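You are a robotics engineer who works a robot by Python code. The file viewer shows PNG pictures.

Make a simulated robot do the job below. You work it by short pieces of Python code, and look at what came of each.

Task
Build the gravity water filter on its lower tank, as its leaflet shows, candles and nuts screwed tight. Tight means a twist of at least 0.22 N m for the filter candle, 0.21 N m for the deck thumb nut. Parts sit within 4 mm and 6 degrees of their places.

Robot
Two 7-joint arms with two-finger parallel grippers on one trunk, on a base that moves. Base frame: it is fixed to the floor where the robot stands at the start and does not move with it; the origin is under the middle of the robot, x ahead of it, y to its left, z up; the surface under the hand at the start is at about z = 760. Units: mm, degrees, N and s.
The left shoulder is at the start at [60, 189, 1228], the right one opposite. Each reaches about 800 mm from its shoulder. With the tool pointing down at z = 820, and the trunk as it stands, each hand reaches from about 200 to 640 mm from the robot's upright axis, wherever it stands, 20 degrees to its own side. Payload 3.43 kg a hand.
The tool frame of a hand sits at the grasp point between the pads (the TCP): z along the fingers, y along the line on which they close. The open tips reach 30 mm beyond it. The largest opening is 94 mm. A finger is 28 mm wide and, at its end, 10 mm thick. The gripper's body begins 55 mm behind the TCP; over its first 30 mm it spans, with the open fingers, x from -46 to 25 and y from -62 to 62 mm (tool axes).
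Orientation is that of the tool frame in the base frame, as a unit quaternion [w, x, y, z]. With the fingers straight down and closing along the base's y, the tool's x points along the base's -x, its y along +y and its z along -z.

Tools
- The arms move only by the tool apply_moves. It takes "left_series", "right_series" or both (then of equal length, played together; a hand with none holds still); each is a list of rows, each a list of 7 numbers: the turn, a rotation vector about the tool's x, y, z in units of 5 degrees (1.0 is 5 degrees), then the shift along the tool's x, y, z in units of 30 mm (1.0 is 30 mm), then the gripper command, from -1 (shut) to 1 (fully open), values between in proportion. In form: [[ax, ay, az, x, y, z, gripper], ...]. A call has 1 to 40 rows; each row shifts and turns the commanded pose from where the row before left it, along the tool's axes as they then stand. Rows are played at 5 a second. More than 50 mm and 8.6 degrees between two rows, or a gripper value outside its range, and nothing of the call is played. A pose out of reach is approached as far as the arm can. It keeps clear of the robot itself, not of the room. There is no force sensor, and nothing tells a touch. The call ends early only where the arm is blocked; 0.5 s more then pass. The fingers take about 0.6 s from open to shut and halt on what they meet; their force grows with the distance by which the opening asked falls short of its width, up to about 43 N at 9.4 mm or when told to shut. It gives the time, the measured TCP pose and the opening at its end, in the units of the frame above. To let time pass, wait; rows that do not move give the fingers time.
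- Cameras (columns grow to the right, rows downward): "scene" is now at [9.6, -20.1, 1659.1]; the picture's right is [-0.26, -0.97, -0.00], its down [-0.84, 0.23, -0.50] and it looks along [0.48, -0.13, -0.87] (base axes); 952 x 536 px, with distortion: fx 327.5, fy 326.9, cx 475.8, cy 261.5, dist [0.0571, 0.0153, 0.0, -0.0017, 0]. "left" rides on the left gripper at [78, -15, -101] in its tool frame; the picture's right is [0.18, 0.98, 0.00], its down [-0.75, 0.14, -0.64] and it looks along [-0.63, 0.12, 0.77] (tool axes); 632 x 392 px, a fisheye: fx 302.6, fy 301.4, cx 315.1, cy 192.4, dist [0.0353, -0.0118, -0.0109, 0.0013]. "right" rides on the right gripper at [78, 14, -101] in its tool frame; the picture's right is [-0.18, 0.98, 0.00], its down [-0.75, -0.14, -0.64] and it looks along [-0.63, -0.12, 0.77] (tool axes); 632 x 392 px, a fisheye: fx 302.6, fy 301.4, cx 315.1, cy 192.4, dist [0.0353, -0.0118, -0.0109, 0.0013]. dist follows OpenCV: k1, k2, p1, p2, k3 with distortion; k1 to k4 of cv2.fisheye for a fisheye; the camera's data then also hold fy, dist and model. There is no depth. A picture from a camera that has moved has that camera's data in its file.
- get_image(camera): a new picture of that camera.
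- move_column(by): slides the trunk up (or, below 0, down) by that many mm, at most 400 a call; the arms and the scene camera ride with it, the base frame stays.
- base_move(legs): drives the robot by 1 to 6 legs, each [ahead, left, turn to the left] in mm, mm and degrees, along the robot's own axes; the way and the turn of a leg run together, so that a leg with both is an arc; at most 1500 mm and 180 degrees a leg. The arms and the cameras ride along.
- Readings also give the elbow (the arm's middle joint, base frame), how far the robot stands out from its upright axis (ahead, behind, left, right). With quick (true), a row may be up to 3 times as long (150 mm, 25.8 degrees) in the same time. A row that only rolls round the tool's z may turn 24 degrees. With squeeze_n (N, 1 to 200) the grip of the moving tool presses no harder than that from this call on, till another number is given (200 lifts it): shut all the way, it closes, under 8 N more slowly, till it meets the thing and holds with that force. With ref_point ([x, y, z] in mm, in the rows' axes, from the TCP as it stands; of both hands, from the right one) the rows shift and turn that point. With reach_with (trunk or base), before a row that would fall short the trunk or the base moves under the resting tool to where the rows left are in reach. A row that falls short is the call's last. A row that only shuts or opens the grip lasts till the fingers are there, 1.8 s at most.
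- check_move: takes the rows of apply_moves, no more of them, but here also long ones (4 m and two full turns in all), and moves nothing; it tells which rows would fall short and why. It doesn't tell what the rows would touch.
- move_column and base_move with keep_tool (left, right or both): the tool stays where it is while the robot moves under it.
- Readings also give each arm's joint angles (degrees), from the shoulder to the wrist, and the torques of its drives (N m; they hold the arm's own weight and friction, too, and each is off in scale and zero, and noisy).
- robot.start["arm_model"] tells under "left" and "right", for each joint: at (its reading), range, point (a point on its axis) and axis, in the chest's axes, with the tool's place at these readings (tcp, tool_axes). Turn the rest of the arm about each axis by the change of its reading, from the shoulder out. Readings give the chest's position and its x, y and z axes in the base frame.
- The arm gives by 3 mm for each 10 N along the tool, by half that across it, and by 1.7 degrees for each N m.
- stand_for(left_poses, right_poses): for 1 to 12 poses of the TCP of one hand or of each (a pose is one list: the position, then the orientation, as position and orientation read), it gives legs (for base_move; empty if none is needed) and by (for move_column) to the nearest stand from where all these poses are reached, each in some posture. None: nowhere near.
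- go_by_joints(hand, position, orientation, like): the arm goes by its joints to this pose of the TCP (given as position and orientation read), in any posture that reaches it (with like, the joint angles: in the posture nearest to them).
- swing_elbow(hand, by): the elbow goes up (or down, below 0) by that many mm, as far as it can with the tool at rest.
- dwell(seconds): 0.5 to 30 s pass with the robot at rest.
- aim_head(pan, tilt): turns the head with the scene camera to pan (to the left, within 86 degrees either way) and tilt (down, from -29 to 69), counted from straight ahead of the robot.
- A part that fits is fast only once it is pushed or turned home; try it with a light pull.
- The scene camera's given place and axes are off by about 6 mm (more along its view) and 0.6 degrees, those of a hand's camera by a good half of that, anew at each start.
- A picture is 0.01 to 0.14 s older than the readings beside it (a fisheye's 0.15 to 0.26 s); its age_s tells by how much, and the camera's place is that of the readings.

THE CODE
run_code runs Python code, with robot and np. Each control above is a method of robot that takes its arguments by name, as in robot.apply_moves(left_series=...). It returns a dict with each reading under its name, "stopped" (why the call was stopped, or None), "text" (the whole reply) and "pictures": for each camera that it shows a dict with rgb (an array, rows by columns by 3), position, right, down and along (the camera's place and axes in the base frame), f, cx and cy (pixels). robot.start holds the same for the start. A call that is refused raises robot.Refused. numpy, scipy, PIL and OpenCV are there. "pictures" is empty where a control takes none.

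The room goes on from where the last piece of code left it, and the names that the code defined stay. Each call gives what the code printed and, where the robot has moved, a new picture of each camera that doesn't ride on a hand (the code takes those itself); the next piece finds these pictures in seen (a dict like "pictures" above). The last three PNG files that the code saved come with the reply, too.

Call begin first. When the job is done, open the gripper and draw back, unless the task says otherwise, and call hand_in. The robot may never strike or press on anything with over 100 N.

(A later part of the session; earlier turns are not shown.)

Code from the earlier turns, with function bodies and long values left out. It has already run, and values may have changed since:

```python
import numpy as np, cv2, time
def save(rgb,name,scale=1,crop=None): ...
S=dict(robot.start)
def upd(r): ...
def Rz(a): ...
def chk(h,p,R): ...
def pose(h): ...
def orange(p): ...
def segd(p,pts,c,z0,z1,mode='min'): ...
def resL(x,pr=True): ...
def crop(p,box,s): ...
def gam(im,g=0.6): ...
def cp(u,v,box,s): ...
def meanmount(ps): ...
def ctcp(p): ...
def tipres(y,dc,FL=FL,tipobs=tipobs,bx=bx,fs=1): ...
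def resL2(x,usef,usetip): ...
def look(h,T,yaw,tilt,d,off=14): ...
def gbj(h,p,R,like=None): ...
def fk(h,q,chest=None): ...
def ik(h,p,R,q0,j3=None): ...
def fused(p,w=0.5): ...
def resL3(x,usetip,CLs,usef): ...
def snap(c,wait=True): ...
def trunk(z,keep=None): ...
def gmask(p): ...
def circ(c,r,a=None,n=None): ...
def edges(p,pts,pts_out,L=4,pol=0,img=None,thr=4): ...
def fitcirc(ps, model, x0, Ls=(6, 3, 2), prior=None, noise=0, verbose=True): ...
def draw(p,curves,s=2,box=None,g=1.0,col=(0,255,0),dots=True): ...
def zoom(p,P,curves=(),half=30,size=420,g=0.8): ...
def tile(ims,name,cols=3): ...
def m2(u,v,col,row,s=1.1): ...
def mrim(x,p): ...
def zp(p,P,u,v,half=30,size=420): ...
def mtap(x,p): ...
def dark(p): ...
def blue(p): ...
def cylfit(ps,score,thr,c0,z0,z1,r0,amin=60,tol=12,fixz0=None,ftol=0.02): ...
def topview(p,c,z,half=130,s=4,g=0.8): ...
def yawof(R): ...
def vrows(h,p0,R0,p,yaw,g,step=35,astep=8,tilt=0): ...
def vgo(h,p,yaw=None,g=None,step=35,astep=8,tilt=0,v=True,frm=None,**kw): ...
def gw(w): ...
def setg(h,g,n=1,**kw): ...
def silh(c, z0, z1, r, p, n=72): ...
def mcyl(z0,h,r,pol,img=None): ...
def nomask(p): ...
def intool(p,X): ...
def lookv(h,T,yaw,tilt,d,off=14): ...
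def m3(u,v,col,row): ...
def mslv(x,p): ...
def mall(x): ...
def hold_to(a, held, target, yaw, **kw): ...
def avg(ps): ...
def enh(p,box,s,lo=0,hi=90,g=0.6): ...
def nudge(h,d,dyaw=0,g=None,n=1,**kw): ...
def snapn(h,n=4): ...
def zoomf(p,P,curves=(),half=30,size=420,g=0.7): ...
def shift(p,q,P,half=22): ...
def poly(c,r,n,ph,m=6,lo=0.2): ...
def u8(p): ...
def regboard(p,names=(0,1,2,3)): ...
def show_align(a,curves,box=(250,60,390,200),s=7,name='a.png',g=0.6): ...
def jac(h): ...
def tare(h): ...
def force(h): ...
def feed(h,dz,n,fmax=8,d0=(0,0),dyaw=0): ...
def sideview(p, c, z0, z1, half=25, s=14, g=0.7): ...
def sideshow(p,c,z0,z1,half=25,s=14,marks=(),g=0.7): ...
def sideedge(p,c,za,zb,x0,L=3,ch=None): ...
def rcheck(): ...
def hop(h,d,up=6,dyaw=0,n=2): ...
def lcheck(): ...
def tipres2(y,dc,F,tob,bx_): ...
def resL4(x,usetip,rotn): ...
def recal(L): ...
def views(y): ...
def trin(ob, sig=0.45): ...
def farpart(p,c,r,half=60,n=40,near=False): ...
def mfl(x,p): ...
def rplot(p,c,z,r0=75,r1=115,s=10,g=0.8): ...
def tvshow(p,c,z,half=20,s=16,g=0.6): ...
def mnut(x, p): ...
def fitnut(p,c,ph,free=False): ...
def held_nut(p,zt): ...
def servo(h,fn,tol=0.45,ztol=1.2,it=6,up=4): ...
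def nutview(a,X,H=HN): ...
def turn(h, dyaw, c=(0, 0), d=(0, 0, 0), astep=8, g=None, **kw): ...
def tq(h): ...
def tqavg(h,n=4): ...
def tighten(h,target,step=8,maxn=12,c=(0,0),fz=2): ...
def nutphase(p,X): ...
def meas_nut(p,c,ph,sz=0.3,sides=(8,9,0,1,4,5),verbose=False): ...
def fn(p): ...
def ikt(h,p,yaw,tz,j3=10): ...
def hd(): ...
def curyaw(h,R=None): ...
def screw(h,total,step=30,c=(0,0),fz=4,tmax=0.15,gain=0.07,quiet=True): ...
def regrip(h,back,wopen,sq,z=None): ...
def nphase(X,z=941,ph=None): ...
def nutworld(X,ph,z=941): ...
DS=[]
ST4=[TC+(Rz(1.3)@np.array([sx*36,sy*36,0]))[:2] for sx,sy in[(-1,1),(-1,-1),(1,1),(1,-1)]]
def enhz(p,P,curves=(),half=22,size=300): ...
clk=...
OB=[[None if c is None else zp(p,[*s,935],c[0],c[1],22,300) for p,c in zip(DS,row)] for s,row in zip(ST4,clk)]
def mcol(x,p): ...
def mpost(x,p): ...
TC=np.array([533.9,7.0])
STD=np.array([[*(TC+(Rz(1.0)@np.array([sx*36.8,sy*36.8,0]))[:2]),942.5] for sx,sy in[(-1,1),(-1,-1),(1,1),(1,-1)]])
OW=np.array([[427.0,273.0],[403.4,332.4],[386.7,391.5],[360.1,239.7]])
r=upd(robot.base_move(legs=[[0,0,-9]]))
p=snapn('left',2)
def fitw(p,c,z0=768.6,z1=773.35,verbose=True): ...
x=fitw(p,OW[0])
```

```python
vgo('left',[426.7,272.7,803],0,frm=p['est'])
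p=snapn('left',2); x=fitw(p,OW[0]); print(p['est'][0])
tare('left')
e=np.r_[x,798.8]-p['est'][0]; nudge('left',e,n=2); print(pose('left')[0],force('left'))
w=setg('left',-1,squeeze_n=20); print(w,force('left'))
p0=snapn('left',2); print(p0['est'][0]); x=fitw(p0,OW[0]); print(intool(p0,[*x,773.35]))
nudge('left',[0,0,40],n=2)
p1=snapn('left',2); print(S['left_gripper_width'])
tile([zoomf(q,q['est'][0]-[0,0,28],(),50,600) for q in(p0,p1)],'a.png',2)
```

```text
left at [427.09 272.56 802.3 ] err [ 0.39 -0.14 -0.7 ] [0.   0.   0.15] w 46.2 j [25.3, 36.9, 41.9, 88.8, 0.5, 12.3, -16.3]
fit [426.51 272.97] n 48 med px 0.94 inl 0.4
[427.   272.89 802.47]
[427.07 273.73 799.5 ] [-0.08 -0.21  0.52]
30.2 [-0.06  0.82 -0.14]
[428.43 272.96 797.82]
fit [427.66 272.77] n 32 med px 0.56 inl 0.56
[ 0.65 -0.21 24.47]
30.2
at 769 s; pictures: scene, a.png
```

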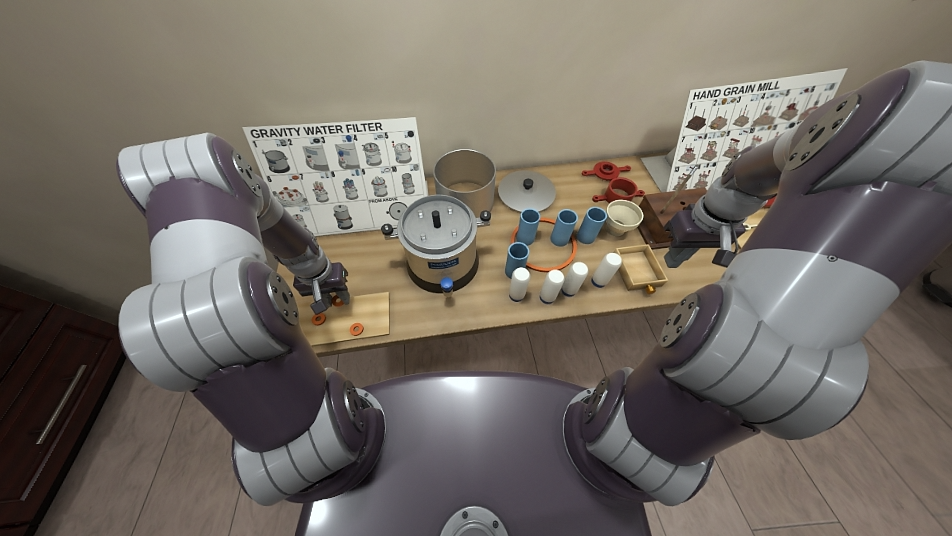

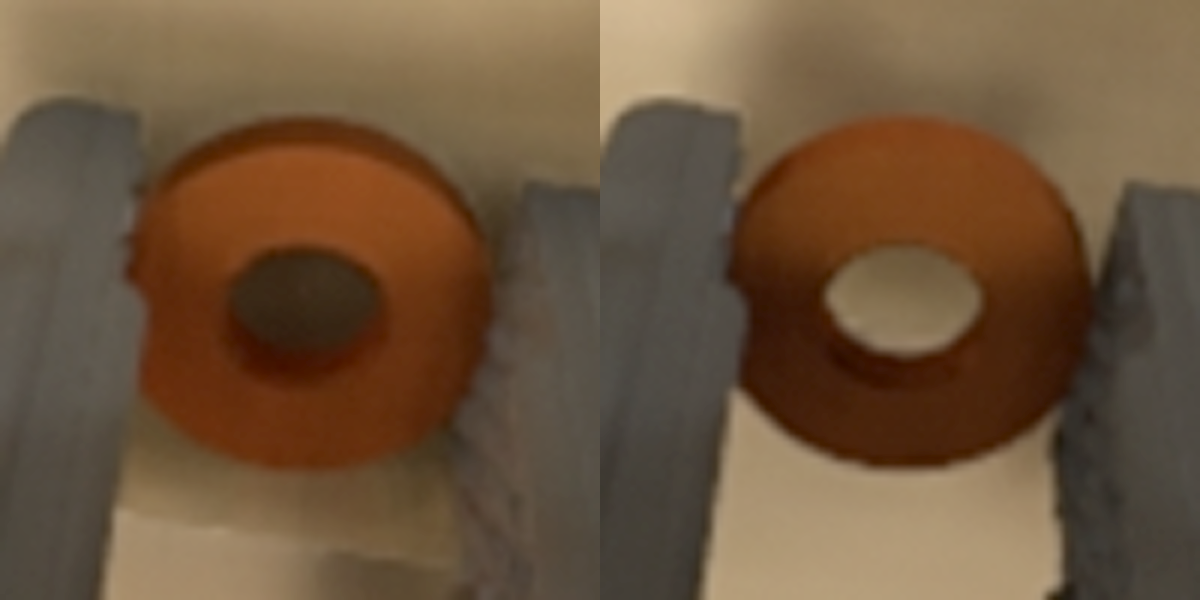

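```python
def hole_s(c,z0,z1,r,p,n=48,cut=0.35):
    a=np.linspace(0,2*np.pi,n,endpoint=False); d=np.c_[np.cos(a),np.sin(a)]
    v=p['position'][:2]-np.array(c[:2]); v/=np.linalg.norm(v); s=d@v
    o=[]
    a0=np.arctan2(v[1],v[0])
    for off,z in((0,z1),(np.pi,z0)):
        aa=a0+off+np.radians(np.linspace(-62,62,16))
        o.append((circ([c[0],c[1],z],r,aa),circ([c[0],c[1],z],r+1,aa)))
    return o
def out_s(c,z0,z1,r,p):
    v=p['position'][:2]-np.array(c[:2]); a0=np.arctan2(v[1],v[0]); o=[]
    for off,z in((0,z0),(np.pi,z1)):
        aa=a0+off+np.radians(np.linspace(-45,45,16))
        o.append((circ([c[0],c[1],z],r,aa),circ([c[0],c[1],z],r+1,aa)))
    return o
def heldw(p,zt=25.0,free=False):
    P,R=p['est']; z1=P[2]-zt; q=nomask(p)
    def m(x,pp):
        Ro,ri,t=(x[2:5] if free else WD)
        return [a+(0,) for a in hole_s(x,z1-t,z1,ri,pp)+out_s(x,z1-t,z1,Ro,pp)]
    x=fitcirc([q],m,[P[0],P[1]]+([15.7,6.7,4.5] if free else []),(4,2.5,1.5))
    heldw.c=[a[0] for a in m(x,q)]
    t=x[4] if free else WD[2]
    return intool(p,[x[0],x[1],z1-t]),x
hb,x=heldw(p1,free=True); print(hb); WD=x[2:5]
save(zoomf(p1,p1['est'][0]-[0,0,28],heldw.c,50,800),'a.png')
```

```text
fit [426.44 273.79  16.06   6.65   4.76] n 64 med px 0.12 inl 1.0
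[ 0.14 -0.04 29.76]
at 769 s; pictures: a.png
```

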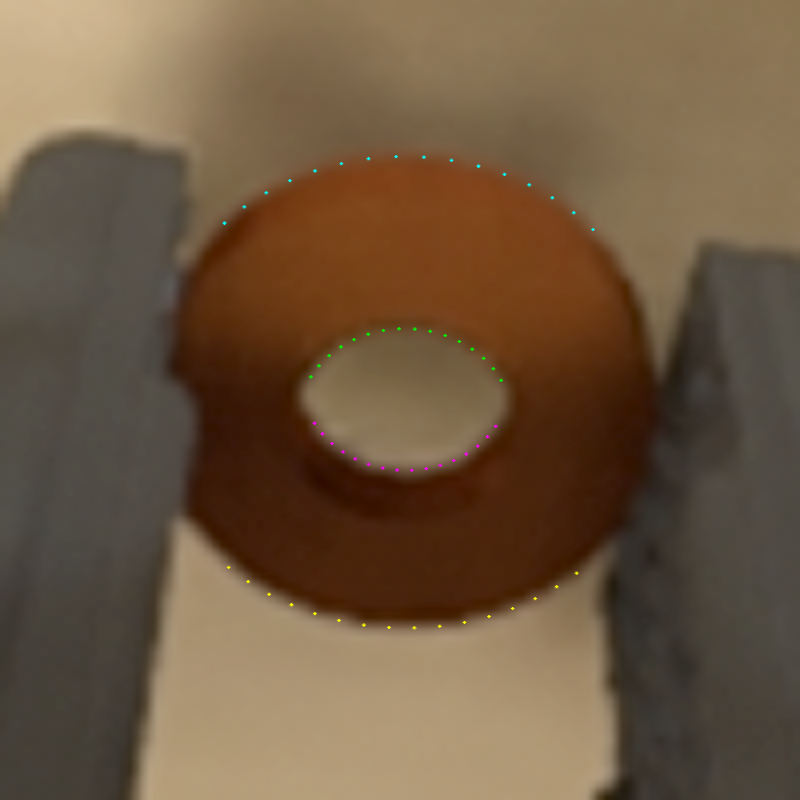

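```python
vgo('left',[427,260,925],0,v=False)
trunk(1240)
vgo('left',[*STD[0,:2],1025],-45)
pa=snapn('left',2)
hold_to(pa,hb,STD[0]+[0,0,14],-45)
pb=snapn('left',2)
cv=[circ(STD[0],5,np.linspace(0,6.28,16)),circ([*TC,970],8.75,np.linspace(0,6.28,16)),circ([*TC,945],82),circ([*TC,945],85)]
tile([draw(u8(q),cv,2,(120,0,520,260),0.8) for q in (pa,pb)],'a.png',2)
```

```text
trunk 1239.7 None [ 427.61  258.08 1023.2 ] [ 313.27 -454.74 1118.3 ]
left at [ 494.67   43.78 1025.9 ] err [-1.8   0.63  0.9 ] [-0.41 -0.26  0.08] w 30.2 j [-8.7, 30.6, 28.6, 84.3, 0.5, 36.1, -27.4]
left at [496.64  42.82 987.5 ] err [ 0.05 -0.26  1.24] [ 0.18 -0.27 -0.01] w 30.2 j [-9.1, 35.8, 30.1, 81.7, -0.4, 32.2, -26.2]
at 776 s; pictures: scene, a.png
```

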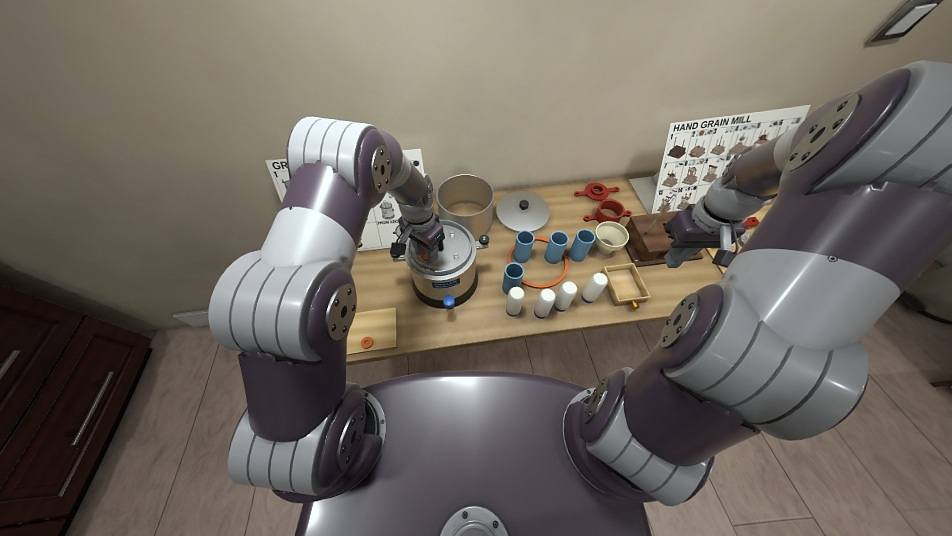

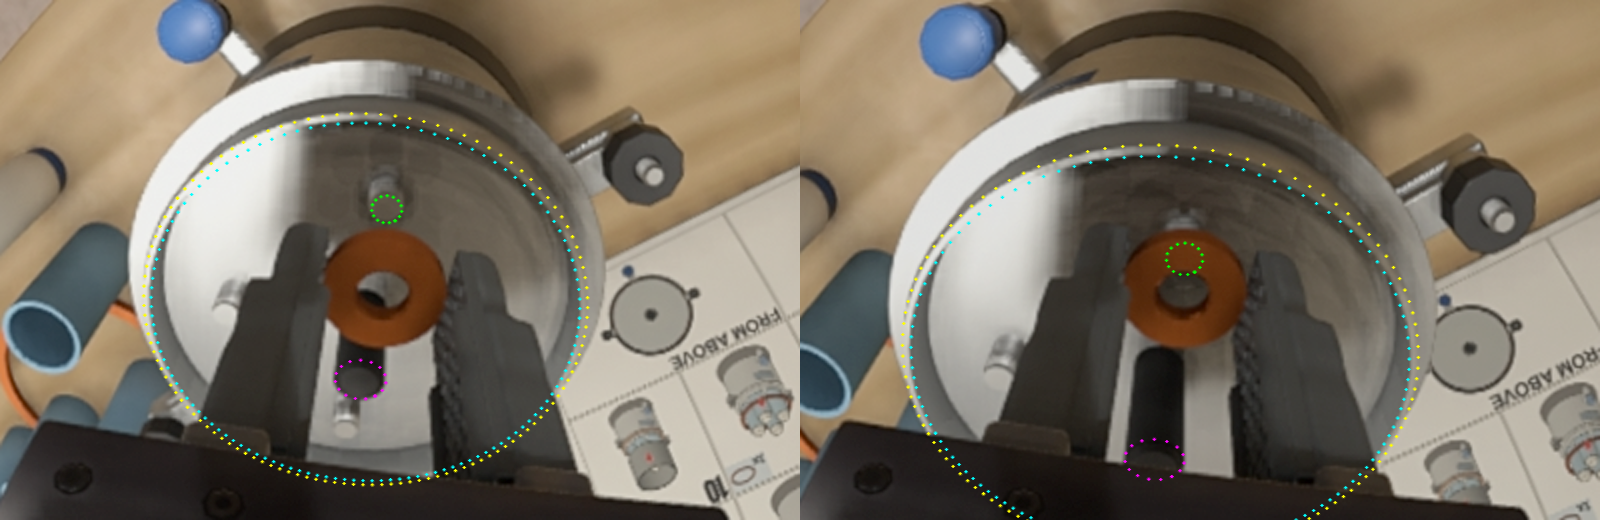

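```python
def fmask(p):
    # mask of the gripper: fingers (by geometry) + body
    P,R=p['est']; w=p.get('w',None)
    return gmask(p)
def mdeck(x,p,par=None):
    rf,zf0,zf1,ro,ri,zc=(x[2:8] if par is None else par)
    c=x[:2]; dz=0 if par is None else x[2]
    return [silh(c,zf0+dz,zf1+dz,rf,p,120)+(0,),(circ([*c,zc+dz],ro),circ([*c,zc+dz],ro+1),0),(circ([*c,zc+dz],ri),circ([*c,zc+dz],ri+1),0)]
PS=DS+[pa,pb]
x=fitcirc(PS,mdeck,[*TC,97.5,922,925,85,82,945],(3,1.5,1.25),noise=0.5); print(fitcirc.nz)
NZ=fitcirc.nz.copy(); DKP=x[2:8].copy()
tile([draw(u8(q),[m[0][::2]-n for m in mdeck(x,q)],2.6,(150,0,460,230),0.8) for q,n in list(zip(PS,NZ))[3:]],'a.png',2)
```

```text
fit [533.52   7.16  97.19 921.21 927.94  84.49  82.35 944.85] n 1573 med px 0.26 inl 0.96
[[-0.63  0.3   0.5 ]
 [ 0.44 -0.44 -0.91]
 [-0.11  0.15 -0.83]
 [ 0.06 -0.03  0.16]
 [-0.03 -0.22  0.42]
 [ 0.43  0.05  0.07]
 [-0.22  0.12 -0.15]]
at 776 s; pictures: a.png
```

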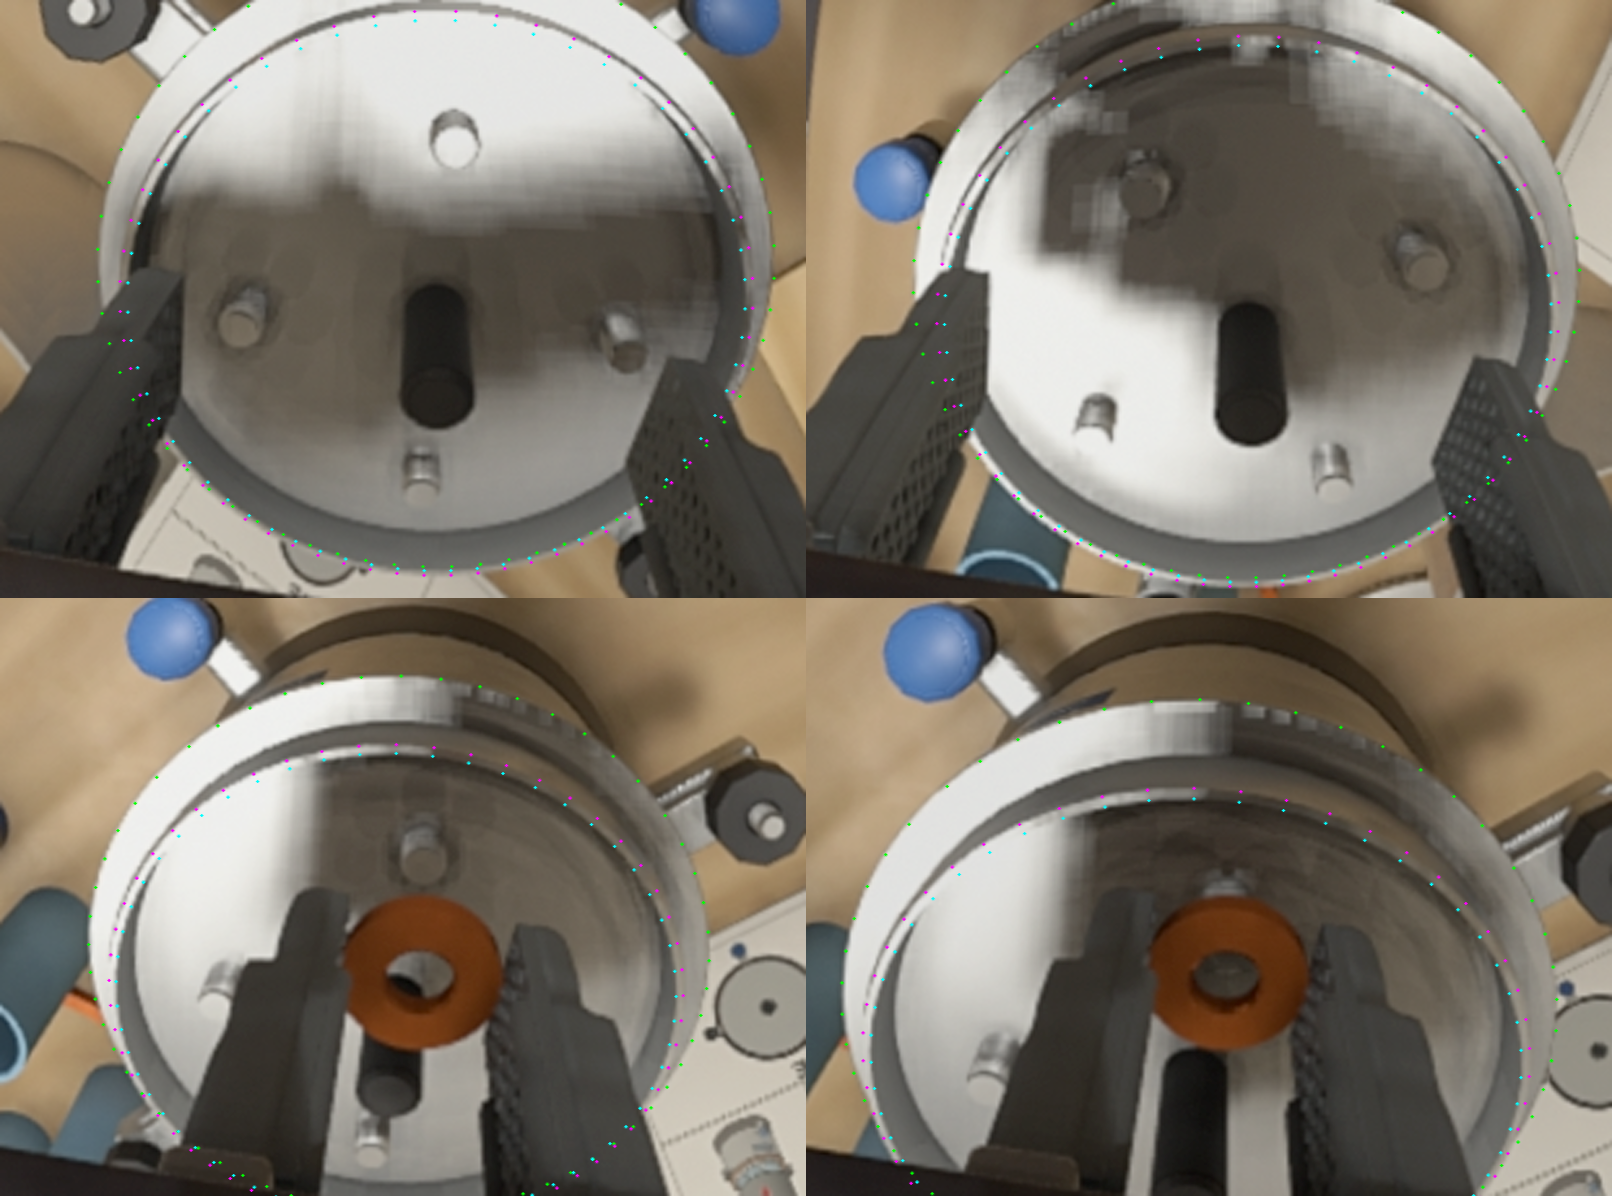

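```python
SOFF=STD[:,:2]-TC
TC=np.array([533.7,7.1]); STD[:,:2]=TC+SOFF
def regdeck(p,verbose=True):
    return fitcirc([p],lambda x,q:mdeck(x,q,DKP),[*TC,0],(3,1.5,1.25),prior=lambda x:[x[2]/0.5],verbose=verbose)
def werr(k,hb,gap):
    def f(p):
        x=regdeck(p); P,R=p['est']
        return np.r_[x[:2]+SOFF[k],942.5+x[2]+gap]-(P+R@hb)
    return f
e=werr(0,hb,3)(pb); print(e); nudge('left',e,n=2)
p,e=servo('left',werr(0,hb,3),tol=0.45)
print(heldw(p)[0])
x=regdeck(p)
tile([zoomf(p,p['est'][0]-[0,0,28],c,40,700,0.6) for c in ((),[circ(np.r_[x[:2]+SOFF[0],942.5],5,np.linspace(0,6.28,20))])],'a.png',2)
```

```text
fit [533.75   7.03   0.15] n 191 med px 0.23 inl 0.97
[ -0.19   0.27 -11.17]
fit [534.06   7.25  -0.18] n 183 med px 0.25 inl 0.96
   servo err [ 0.19 -0.31 -0.1 ]
fit [496.41  43.89] n 59 med px 0.29 inl 1.0
[ 0.27  0.06 29.76]
fit [534.06   7.25  -0.18] n 183 med px 0.25 inl 0.96
at 778 s; pictures: scene, a.png
```

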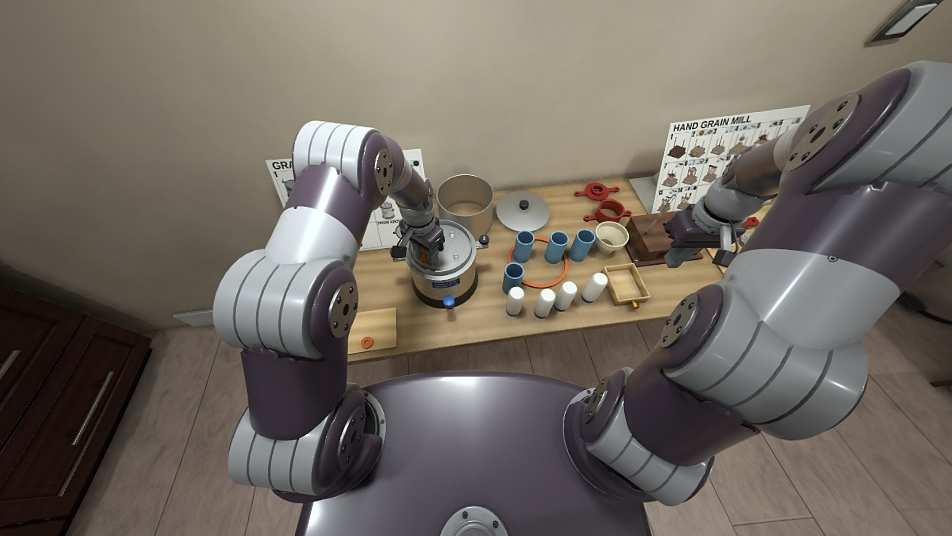

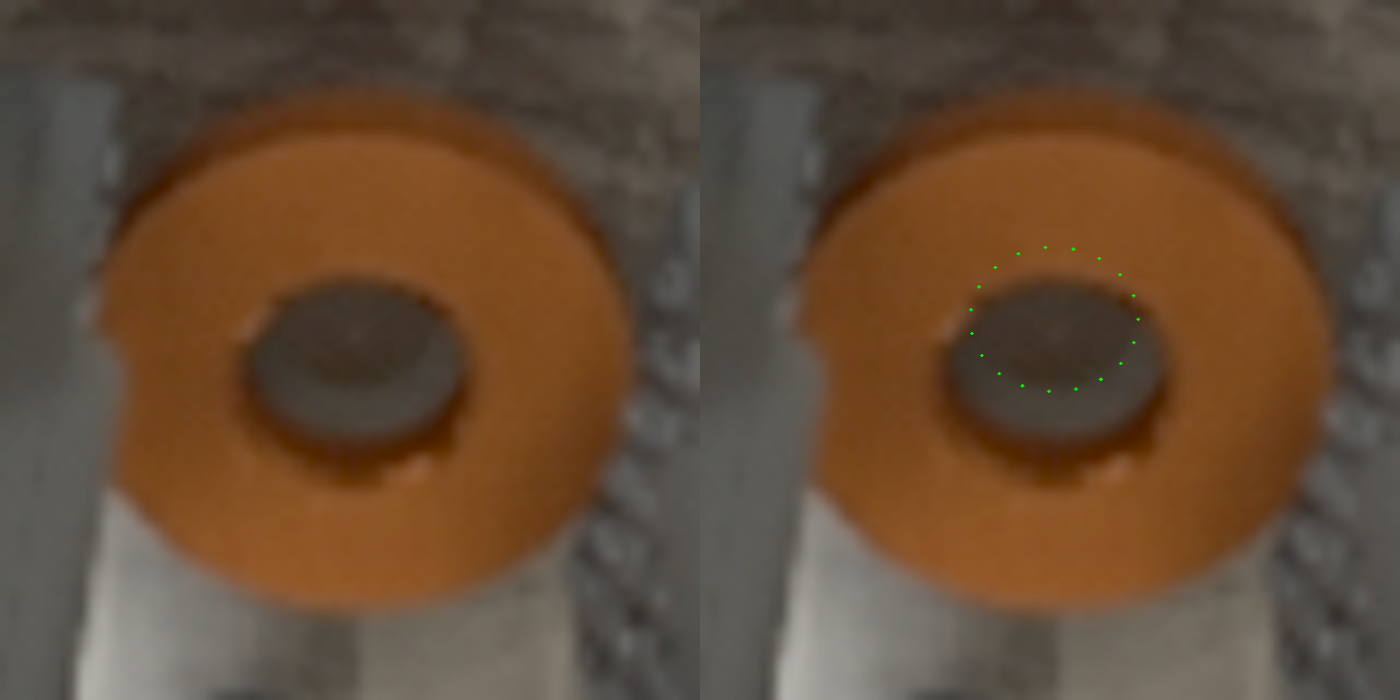

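```python
tare('left')
ims=[]
for i in range(3):
    ok=feed('left',3,1,fmax=4)
    p=snapn('left',2); ims.append(zoomf(p,p['est'][0]-[0,0,28],(),40,500,0.6)); print(heldw(p)[0],werr(0,hb,0)(p))
    if not ok: break
tile(ims,'a.png',3)
```

```text
[496.47  42.98 973.  ] F [ 0.15  0.57 -0.45]
fit [496.12  43.  ] n 59 med px 0.27 inl 0.98
fit [533.73   6.01   0.3 ] n 182 med px 0.24 inl 0.95
[ 0.26 -0.   29.76] [ 0.11 -0.73 -0.67]
   [496.63  43.68 971.  ] F [ 0.03  0.12 -0.37]
fit [496.29  44.12] n 59 med px 0.38 inl 0.85
fit [533.71   7.02  -0.16] n 181 med px 0.22 inl 0.96
[ 0.18  0.34 29.76] [ 0.23 -0.65  1.62]
   [496.98  43.06 966.2 ] F [-0.    0.48 -0.07]
fit [497.79  41.78] n 57 med px 0.49 inl 0.77
fit [533.89   7.    -0.64] n 180 med px 0.23 inl 0.97
[-2.04  0.1  29.75] [ 0.3  -0.06  5.03]
at 781 s; pictures: scene, a.png
```

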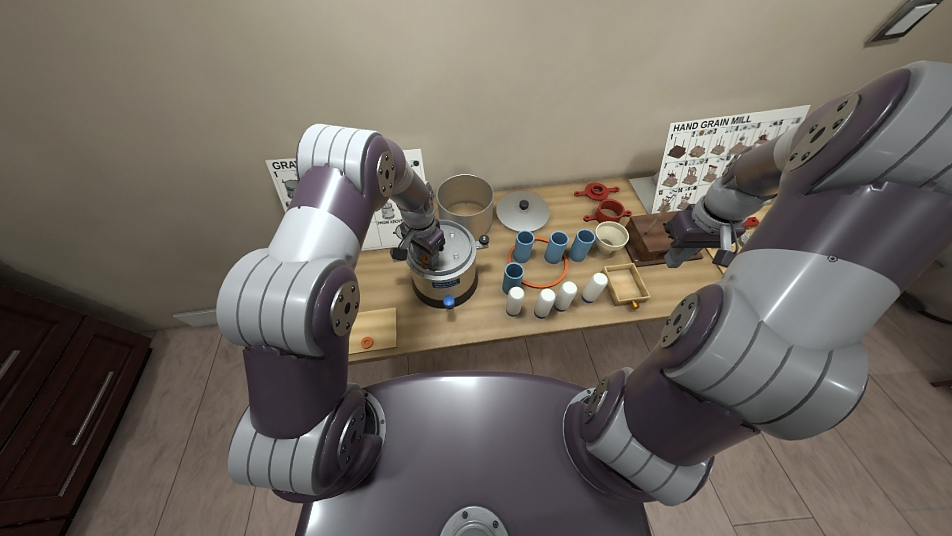

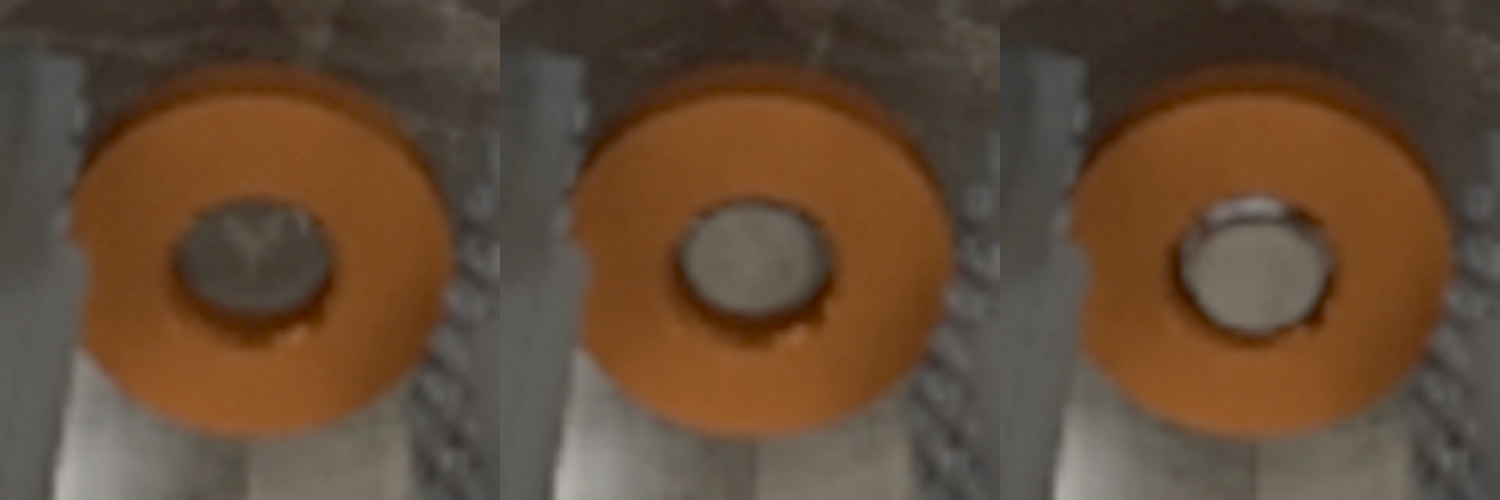

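```python
feed('left',2.5,3,fmax=4); feed('left',1.5,5,fmax=3)
p=snapn('left',2); ims=[zoomf(p,p['est'][0]-[0,0,28],(),40,500,0.6)]; print(p['est'][0],regdeck(p))
setg('left',gw(40),squeeze_n=200)
nudge('left',[0,0,65],n=3)
p=snapn('left',2); x=regdeck(p); ims.append(zoomf(p,[*STD[0,:2],930],(),40,500,0.6))
xx=fitcirc([p],lambda x,q:[a+(0,) for a in out_s(x,x[2]-4.8,x[2],16,q)],[*STD[0,:2],930],(4,2,1.5))
tile(ims,'a.png',2)
```

```text
[497.67  43.76 964.7 ] F [-0.1   0.23  0.3 ]
   [496.    43.65 962.6 ] F [ 0.11  0.21 -0.29]
   [495.94  42.98 960.1 ] F [0.21 0.75 0.25]
   [496.75  43.94 958.6 ] F [-0.1   0.58  0.53]
   [495.07  43.29 957.6 ] F [0.15 1.07 0.06]
   [496.28  42.36 955.1 ] F [-0.29  0.5   1.9 ]
   [496.37  42.4  955.  ] F [-0.21  0.26  4.56]
fit [533.32   6.72  -0.13] n 165 med px 0.22 inl 0.98
[495.7   42.88 956.14] [533.32   6.72  -0.13]
fit [534.41   7.28  -0.7 ] n 175 med px 0.23 inl 0.99
fit [500.17  41.18 923.14] n 32 med px 0.13 inl 1.0
at 788 s; pictures: scene, a.png
```

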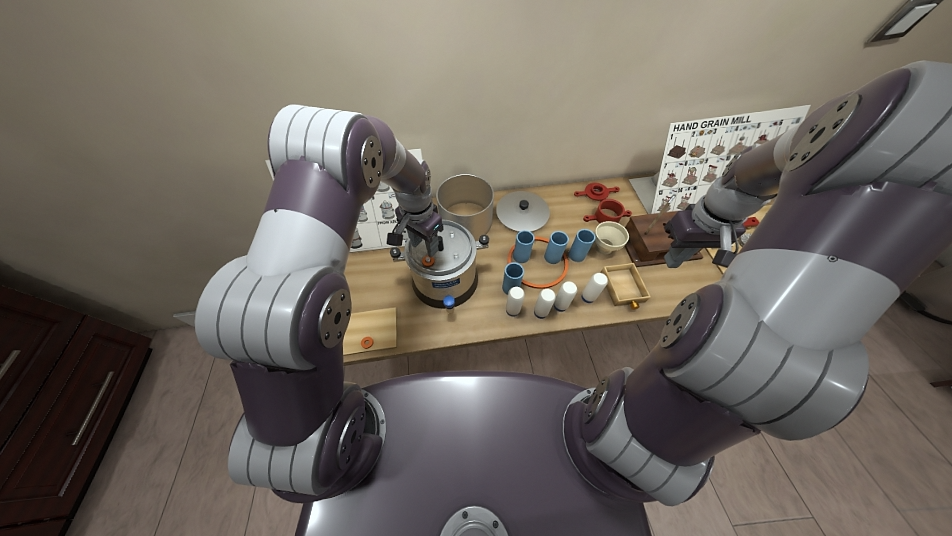

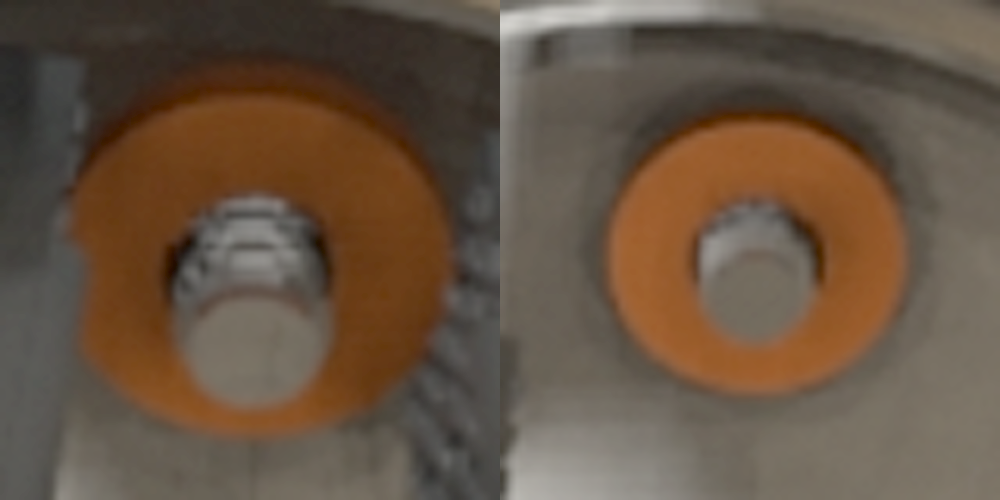

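```python
def pickw(k,tz=1140):
    vgo('left',[*OW[k],1025],0,g=gw(46),v=False)
    trunk(tz)
    vgo('left',[*OW[k],830],0,v=False)
    p=snapn('left',2); x=fitw(p,OW[k])
    vgo('left',[*x,803],0,frm=p['est'])
    p=snapn('left',2); x=fitw(p,OW[k]); tare('left')
    e=np.r_[x,798.6]-p['est'][0]; nudge('left',e,n=2); print(pose('left')[0],force('left'))
    w=setg('left',-1,squeeze_n=20); print(w,force('left'))
    p0=snapn('left',2); print(p0['est'][0])
    nudge('left',[0,0,40],n=2)
    p1=snapn('left',2); hb,x=heldw(p1); print('held',hb,S['left_gripper_width'])
    im=zoomf(p1,p1['est'][0]-[0,0,28],heldw.c,40,500,0.6)
    assert 29<S['left_gripper_width']<32
    return hb,im
def overw(k,hb,yaw,tz=1240):
    P=pose('left')[0]; vgo('left',[P[0],P[1],1025-(tz-S['chest position'][2])],0,v=False)
    trunk(tz)
    vgo('left',[*STD[k,:2],1025],yaw)
    pa=snapn('left',2); ima=zoomf(pa,STD[k],[circ(np.r_[regdeck(pa)[:2]+SOFF[k],942.5],5,np.linspace(0,6.28,20))],40,500,0.6)
    hold_to(pa,hb,STD[k]+[0,0,12],yaw)
    pb=snapn('left',2); e=werr(k,hb,3)(pb); print(e); nudge('left',e,n=2)
    p,e=servo('left',werr(k,hb,3),tol=0.45)
    x=regdeck(p)
    return [ima,zoomf(p,p['est'][0]-[0,0,28],[circ(np.r_[x[:2]+SOFF[k],942.5],5,np.linspace(0,6.28,20))],40,500,0.6)]
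hb,im=pickw(1)
tile([im]+overw(1,hb,45),'a.png',3)
```

```text
trunk 1141.0 None [401.41 333.61 926.  ] [ 311.95 -453.53 1018.2 ]
fit [403.6  332.32] n 48 med px 0.55 inl 0.6
left at [402.37 331.94 803.  ] err [-1.23 -0.37  0.  ] [-0.02  0.11 -0.09] w 46.4 j [35.9, 36.3, 42.3, 88.9, 0.3, 12.4, -27.1]
fit [402.26 331.65] n 48 med px 0.82 inl 0.44
[403.57 331.87 797.1 ] [-0.13  0.16  0.58]
30.6 [ 0.58 -1.51  0.62]
[403.77 332.14 798.95]
fit [403.64 332.13] n 64 med px 0.13 inl 1.0
held [-0.02 -0.08 29.76] 30.5
trunk 1239.2 None [ 405.03  332.54 1023.9 ] [ 312.64 -453.37 1116.5 ]
left at [ 494.97  -30.12 1025.3 ] err [-2.58  0.22  0.3 ] [ 0.06 -0.1  -0.35] w 30.5 j [-17.9, 35.9, 25.6, 77.5, -0.1, 40.8, 71.9]
fit [533.74   7.3   -0.35] n 206 med px 0.19 inl 0.97
left at [499.49 -29.89 985.3 ] err [2.   0.41 1.04] [ 0.19  0.12 -0.35] w 30.5 j [-17.7, 41.4, 26.8, 74.6, -0.3, 37.2, 71.8]
fit [534.01   7.57   0.41] n 188 med px 0.21 inl 0.97
[-0.37 -0.02 -9.08]
fit [533.26   7.68   0.68] n 185 med px 0.21 inl 0.97
   servo err [ 0.1  -1.29 -0.61]
fit [534.42   7.25  -0.14] n 185 med px 0.21 inl 0.96
   servo err [0.16 0.51 0.22]
fit [534.41   7.33  -0.18] n 180 med px 0.22 inl 0.96
   servo err [0.12 0.37 0.48]
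fit [534.41   7.33  -0.18] n 180 med px 0.22 inl 0.96
at 812 s; pictures: scene, a.png
```

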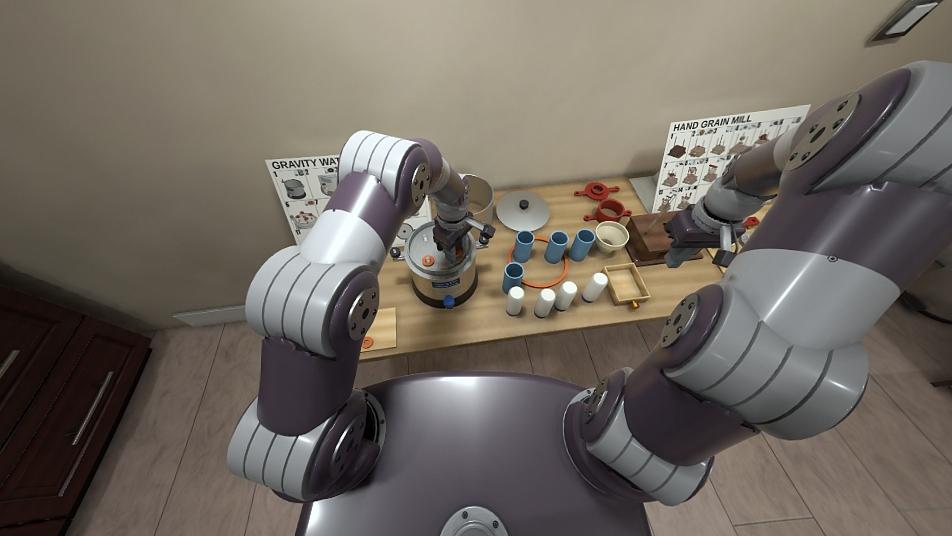

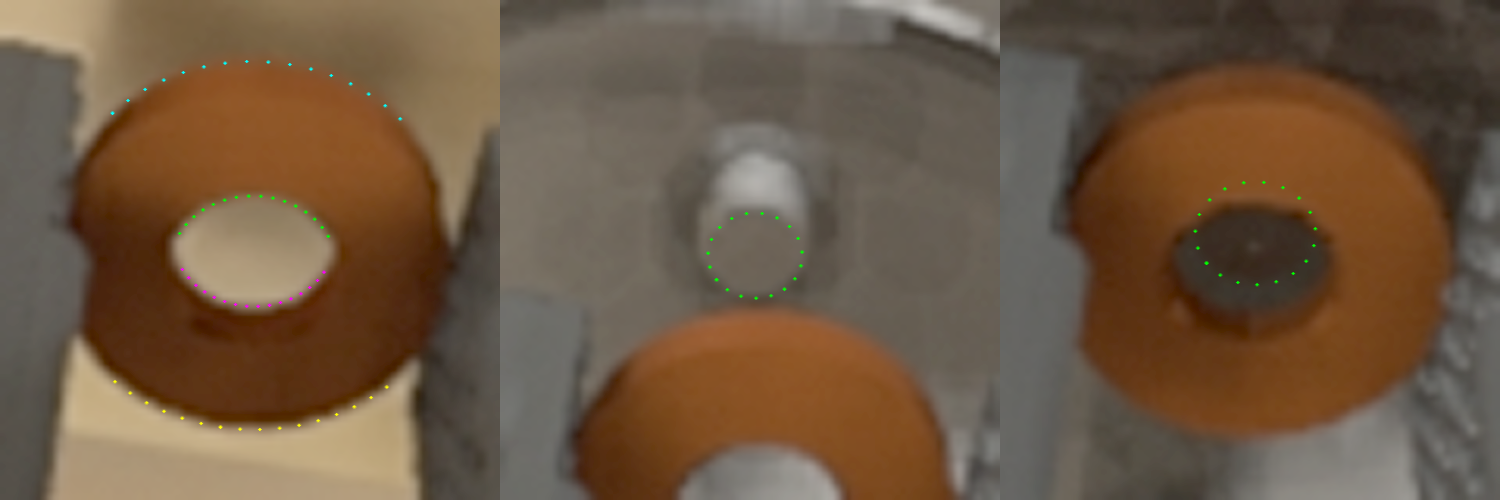

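```python
def onw(k):
    tare('left'); ok=feed('left',3,3,fmax=3)
    p=snapn('left',2); print(werr(k,hb,0)(p))
    return ok,zoomf(p,p['est'][0]-[0,0,28],(),40,500,0.6)
def setw(k):
    if feed('left',2.5,3,fmax=4): feed('left',1.5,5,fmax=2.5)
    p=snapn('left',2); ims=[zoomf(p,p['est'][0]-[0,0,28],(),40,500,0.6)]; print(p['est'][0],regdeck(p))
    assert p['est'][0][2]<959
    setg('left',gw(40),squeeze_n=200)
    nudge('left',[0,0,65],n=3)
    p=snapn('left',2); ims.append(zoomf(p,[*STD[k,:2],930],(),40,500,0.6))
    return ims
ok,im=onw(1); save(im,'a.png')
```

```text
[497.6  -30.29 973.  ] F [-0.53  0.48  1.43]
   [497.49 -30.54 967.7 ] F [-0.5   0.17  0.36]
   [497.47 -29.37 965.6 ] F [-0.5   0.03  1.34]
fit [533.91   6.98  -0.69] n 172 med px 0.21 inl 0.97
[0.25 0.01 5.91]
at 815 s; pictures: scene, a.png
```

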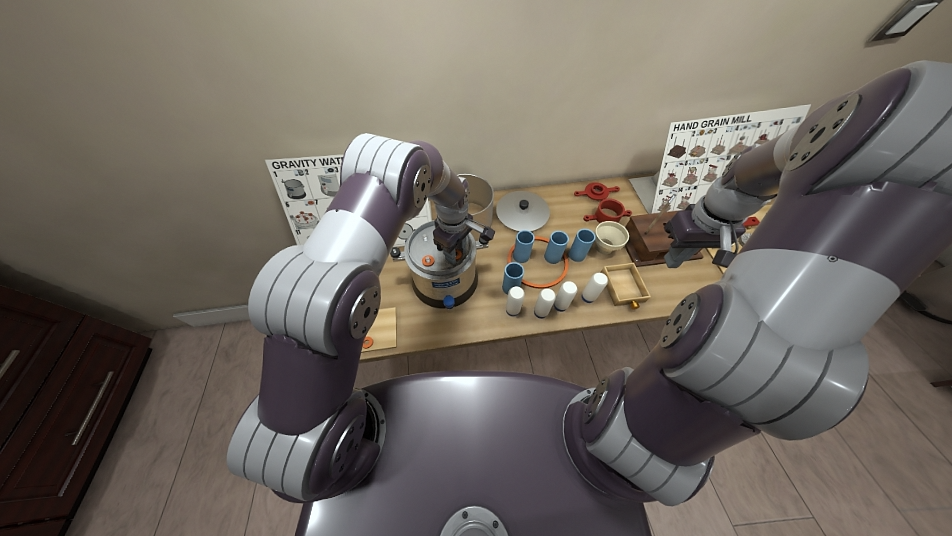

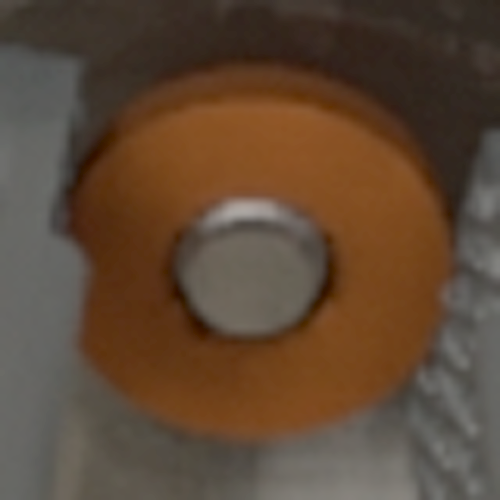

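```python
ims=setw(1)
hb,im=pickw(2)
tile(ims+[im]+overw(3,hb,-45,1260),'a.png',3)
```

```text
[497.83 -31.16 963.3 ] F [-0.55  0.16  0.87]
   [497.43 -29.82 961.5 ] F [-0.48  0.03  0.58]
   [498.01 -30.77 960.1 ] F [-0.56  0.19  0.92]
   [497.86 -30.4  957.  ] F [-0.52  0.15  1.09]
   [497.03 -30.19 956.6 ] F [-0.3   0.36  0.92]
   [497.03 -30.19 956.5 ] F [-0.53  0.5   2.85]
fit [533.37   7.37  -0.1 ] n 165 med px 0.22 inl 0.96
[497.   -30.08 956.18] [533.37   7.37  -0.1 ]
trunk 1140.9 None [384.08 392.41 926.3 ] [ 312.74 -454.19 1017.6 ]
fit [386.58 392.09] n 48 med px 0.68 inl 0.56
left at [386.4  390.83 802.2 ] err [-0.18 -1.26 -0.8 ] [-0.04  0.23 -0.09] w 45.8 j [45.1, 39.2, 40.1, 86.0, -0.3, 14.9, -35.7]
fit [385.84 392.13] n 48 med px 0.93 inl 0.42
[386.74 392.46 797.9 ] [ 0.    0.28 -0.04]
31.0 [-0.13  0.14  0.34]
[386.46 391.87 798.22]
fit [386.34 392.7 ] n 64 med px 0.13 inl 1.0
held [-0.3  -0.04 29.76] 31.0
trunk 1258.8 None [ 386.86  392.72 1023.8 ] [ 314.02 -453.91 1137.  ]
left at [ 572.22  -28.21 1027.1 ] err [1.08 0.84 2.1 ] [-0.02 -0.11  0.4 ] w 31.0 j [-13.8, 53.3, 17.3, 58.0, 0.0, 51.1, -21.6]
fit [535.2    6.09  -1.3 ] n 156 med px 0.56 inl 0.71
left at [569.21 -28.19 984.6 ] err [-1.75  0.63  0.34] [-0.05 -0.22 -0.17] w 31.0 j [-13.9, 57.7, 18.5, 56.4, -0.1, 47.2, -22.0]
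fit [532.98   6.55  -1.54] n 131 med px 0.37 inl 0.8
[  1.02  -1.24 -10.16]
fit [533.93   7.12  -0.07] n 159 med px 0.26 inl 0.82
   servo err [-0.08  0.87  1.96]
fit [534.22   6.79  -0.38] n 160 med px 0.25 inl 0.83
   servo err [0.52 0.43 0.09]
fit [533.65   6.74  -0.58] n 157 med px 0.21 inl 0.83
   servo err [ 0.04 -0.02  0.47]
fit [533.65   6.74  -0.58] n 157 med px 0.21 inl 0.83
at 847 s; pictures: scene, a.png
```

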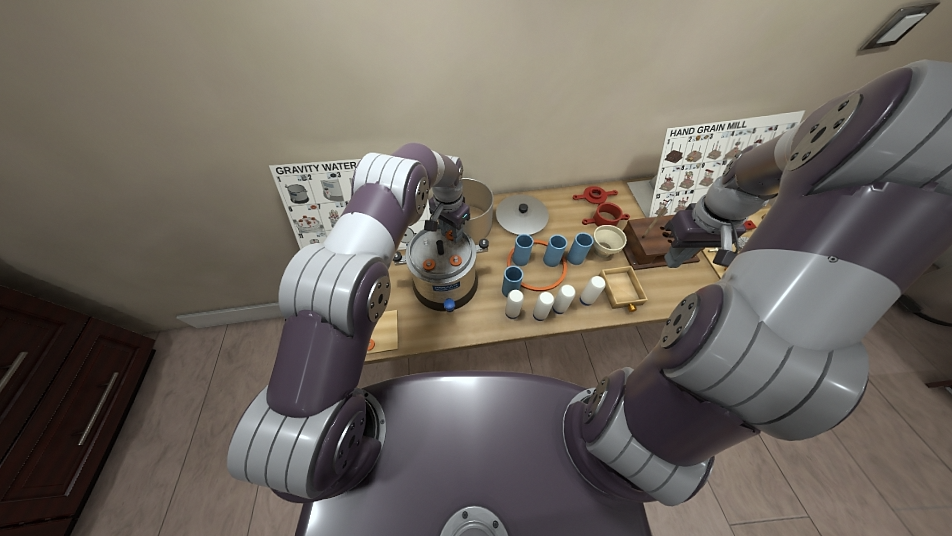

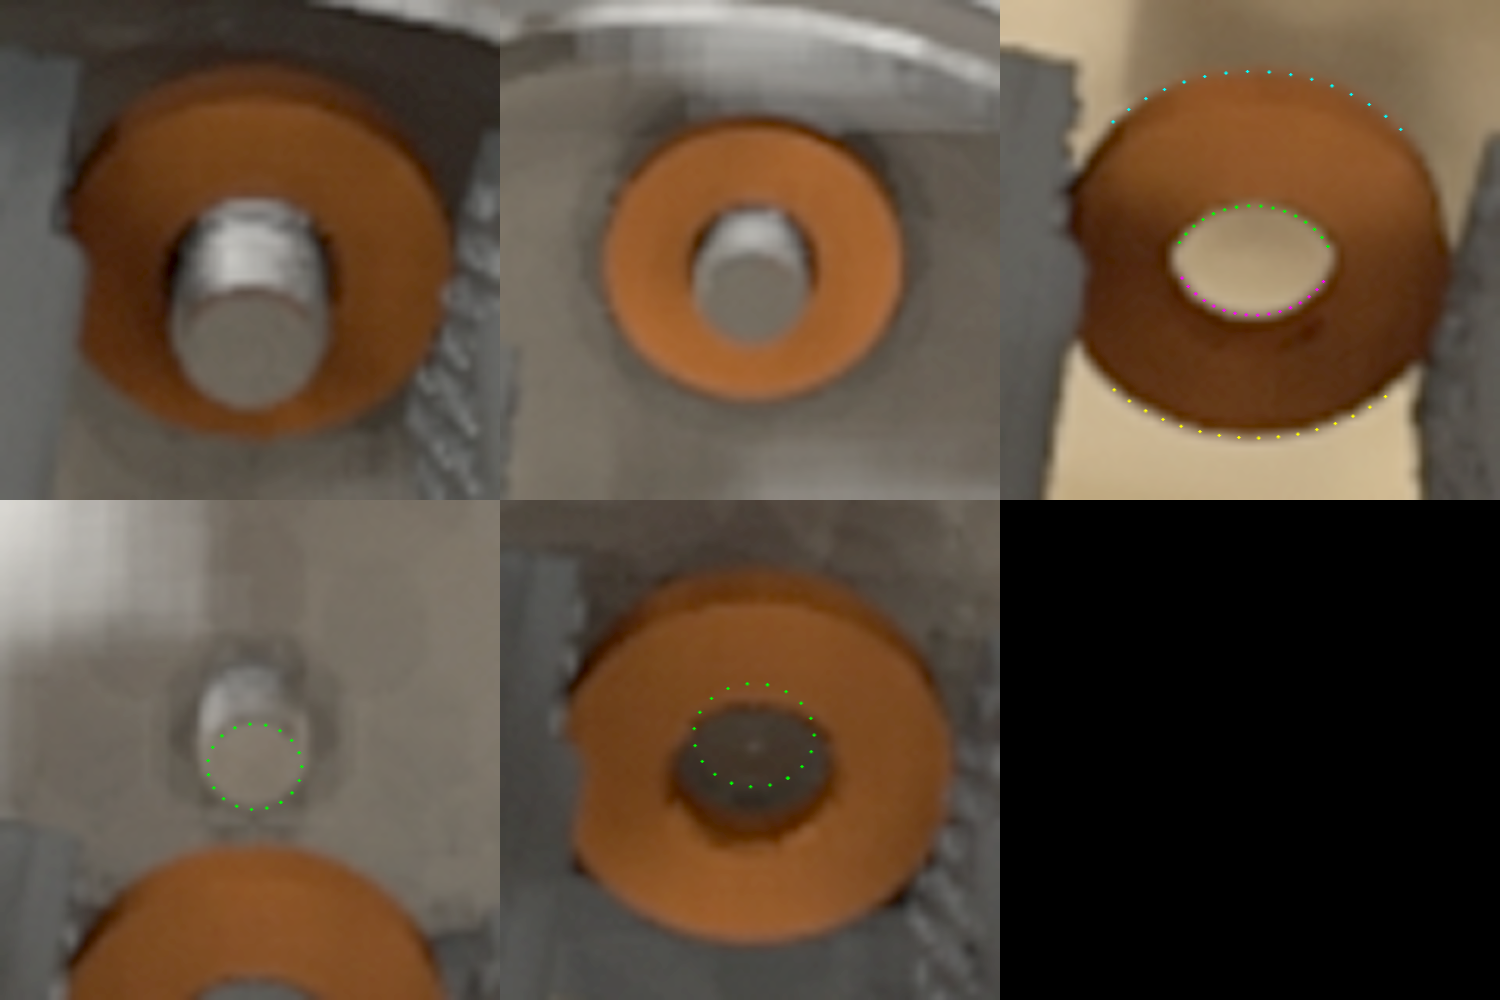

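```python
ok,im=onw(3); save(im,'a.png')
for tz in (1020,1060,1100,1140):
    for j3 in (30,45): print(tz,ikt('left',[*OW[3],799],0,tz,j3),ikt('left',[*OW[3],900],0,tz,j3))
```

```text
[570.69 -28.15 971.3 ] F [ 0.54 -0.42  0.03]
   [570.48 -27.59 968.9 ] F [-0.48 -0.16  0.95]
   [571.58 -28.24 965.  ] F [-0.23 -0.02  0.36]
fit [533.34   6.76  -0.66] n 161 med px 0.16 inl 0.91
[ 0.21 -0.42  6.7 ]
1020 (array([ 22.49,  15.75,  30.  , 120.72,   0.01,  13.48, -13.29]), np.float64(0.0)) (array([ 22.49,  -3.42,  30.  , 117.92,   0.01,  35.45, -13.29]), np.float64(0.0))
1020 (array([ 22.49,   6.06,  45.  , 111.09,   0.01,  17.81, -13.29]), np.float64(0.0)) (array([ 22.49, -12.88,  45.  , 108.17,   0.01,  39.66, -13.29]), np.float64(0.0))
1060 (array([ 22.49,  24.32,  30.  , 119.53,   0.02,   6.11, -13.3 ]), np.float64(0.0)) (array([ 22.49,   3.54,  30.  , 120.02,   0.01,  26.4 , -13.29]), np.float64(0.0))
1060 (array([ 22.49,  14.73,  45.  , 109.84,   0.02,  10.38, -13.29]), np.float64(0.0)) (array([ 22.49,  -6.09,  45.  , 110.35,   0.01,  30.7 , -13.29]), np.float64(0.0))
1100 (array([ 22.49,  32.98,  30.  , 117.07,  -1.02,  -0.09, -12.25]), np.float64(0.0)) (array([ 22.49,  11.38,  30.  , 120.83,   0.01,  17.75, -13.29]), np.float64(0.0))
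1100 (array([ 22.49,  23.59,  45.  , 107.28,   0.03,   4.09, -13.3 ]), np.float64(0.0)) (array([ 22.49,   1.68,  45.  , 111.19,   0.01,  22.08, -13.29]), np.float64(0.0))
1140 (array([ 22.49,  41.51,  30.  , 113.42,  -0.01,  -4.97, -13.26]), np.float64(0.0)) (array([ 22.49,  19.79,  30.  , 120.32,   0.02,   9.85, -13.29]), np.float64(0.0))
1140 (array([ 22.49,  32.39,  45.  , 103.48,  -0.09,  -0.92, -13.19]), np.float64(0.0)) (array([ 22.49,  10.13,  45.  , 110.66,   0.01,  14.16, -13.29]), np.float64(0.0))
at 849 s; pictures: scene, a.png
```

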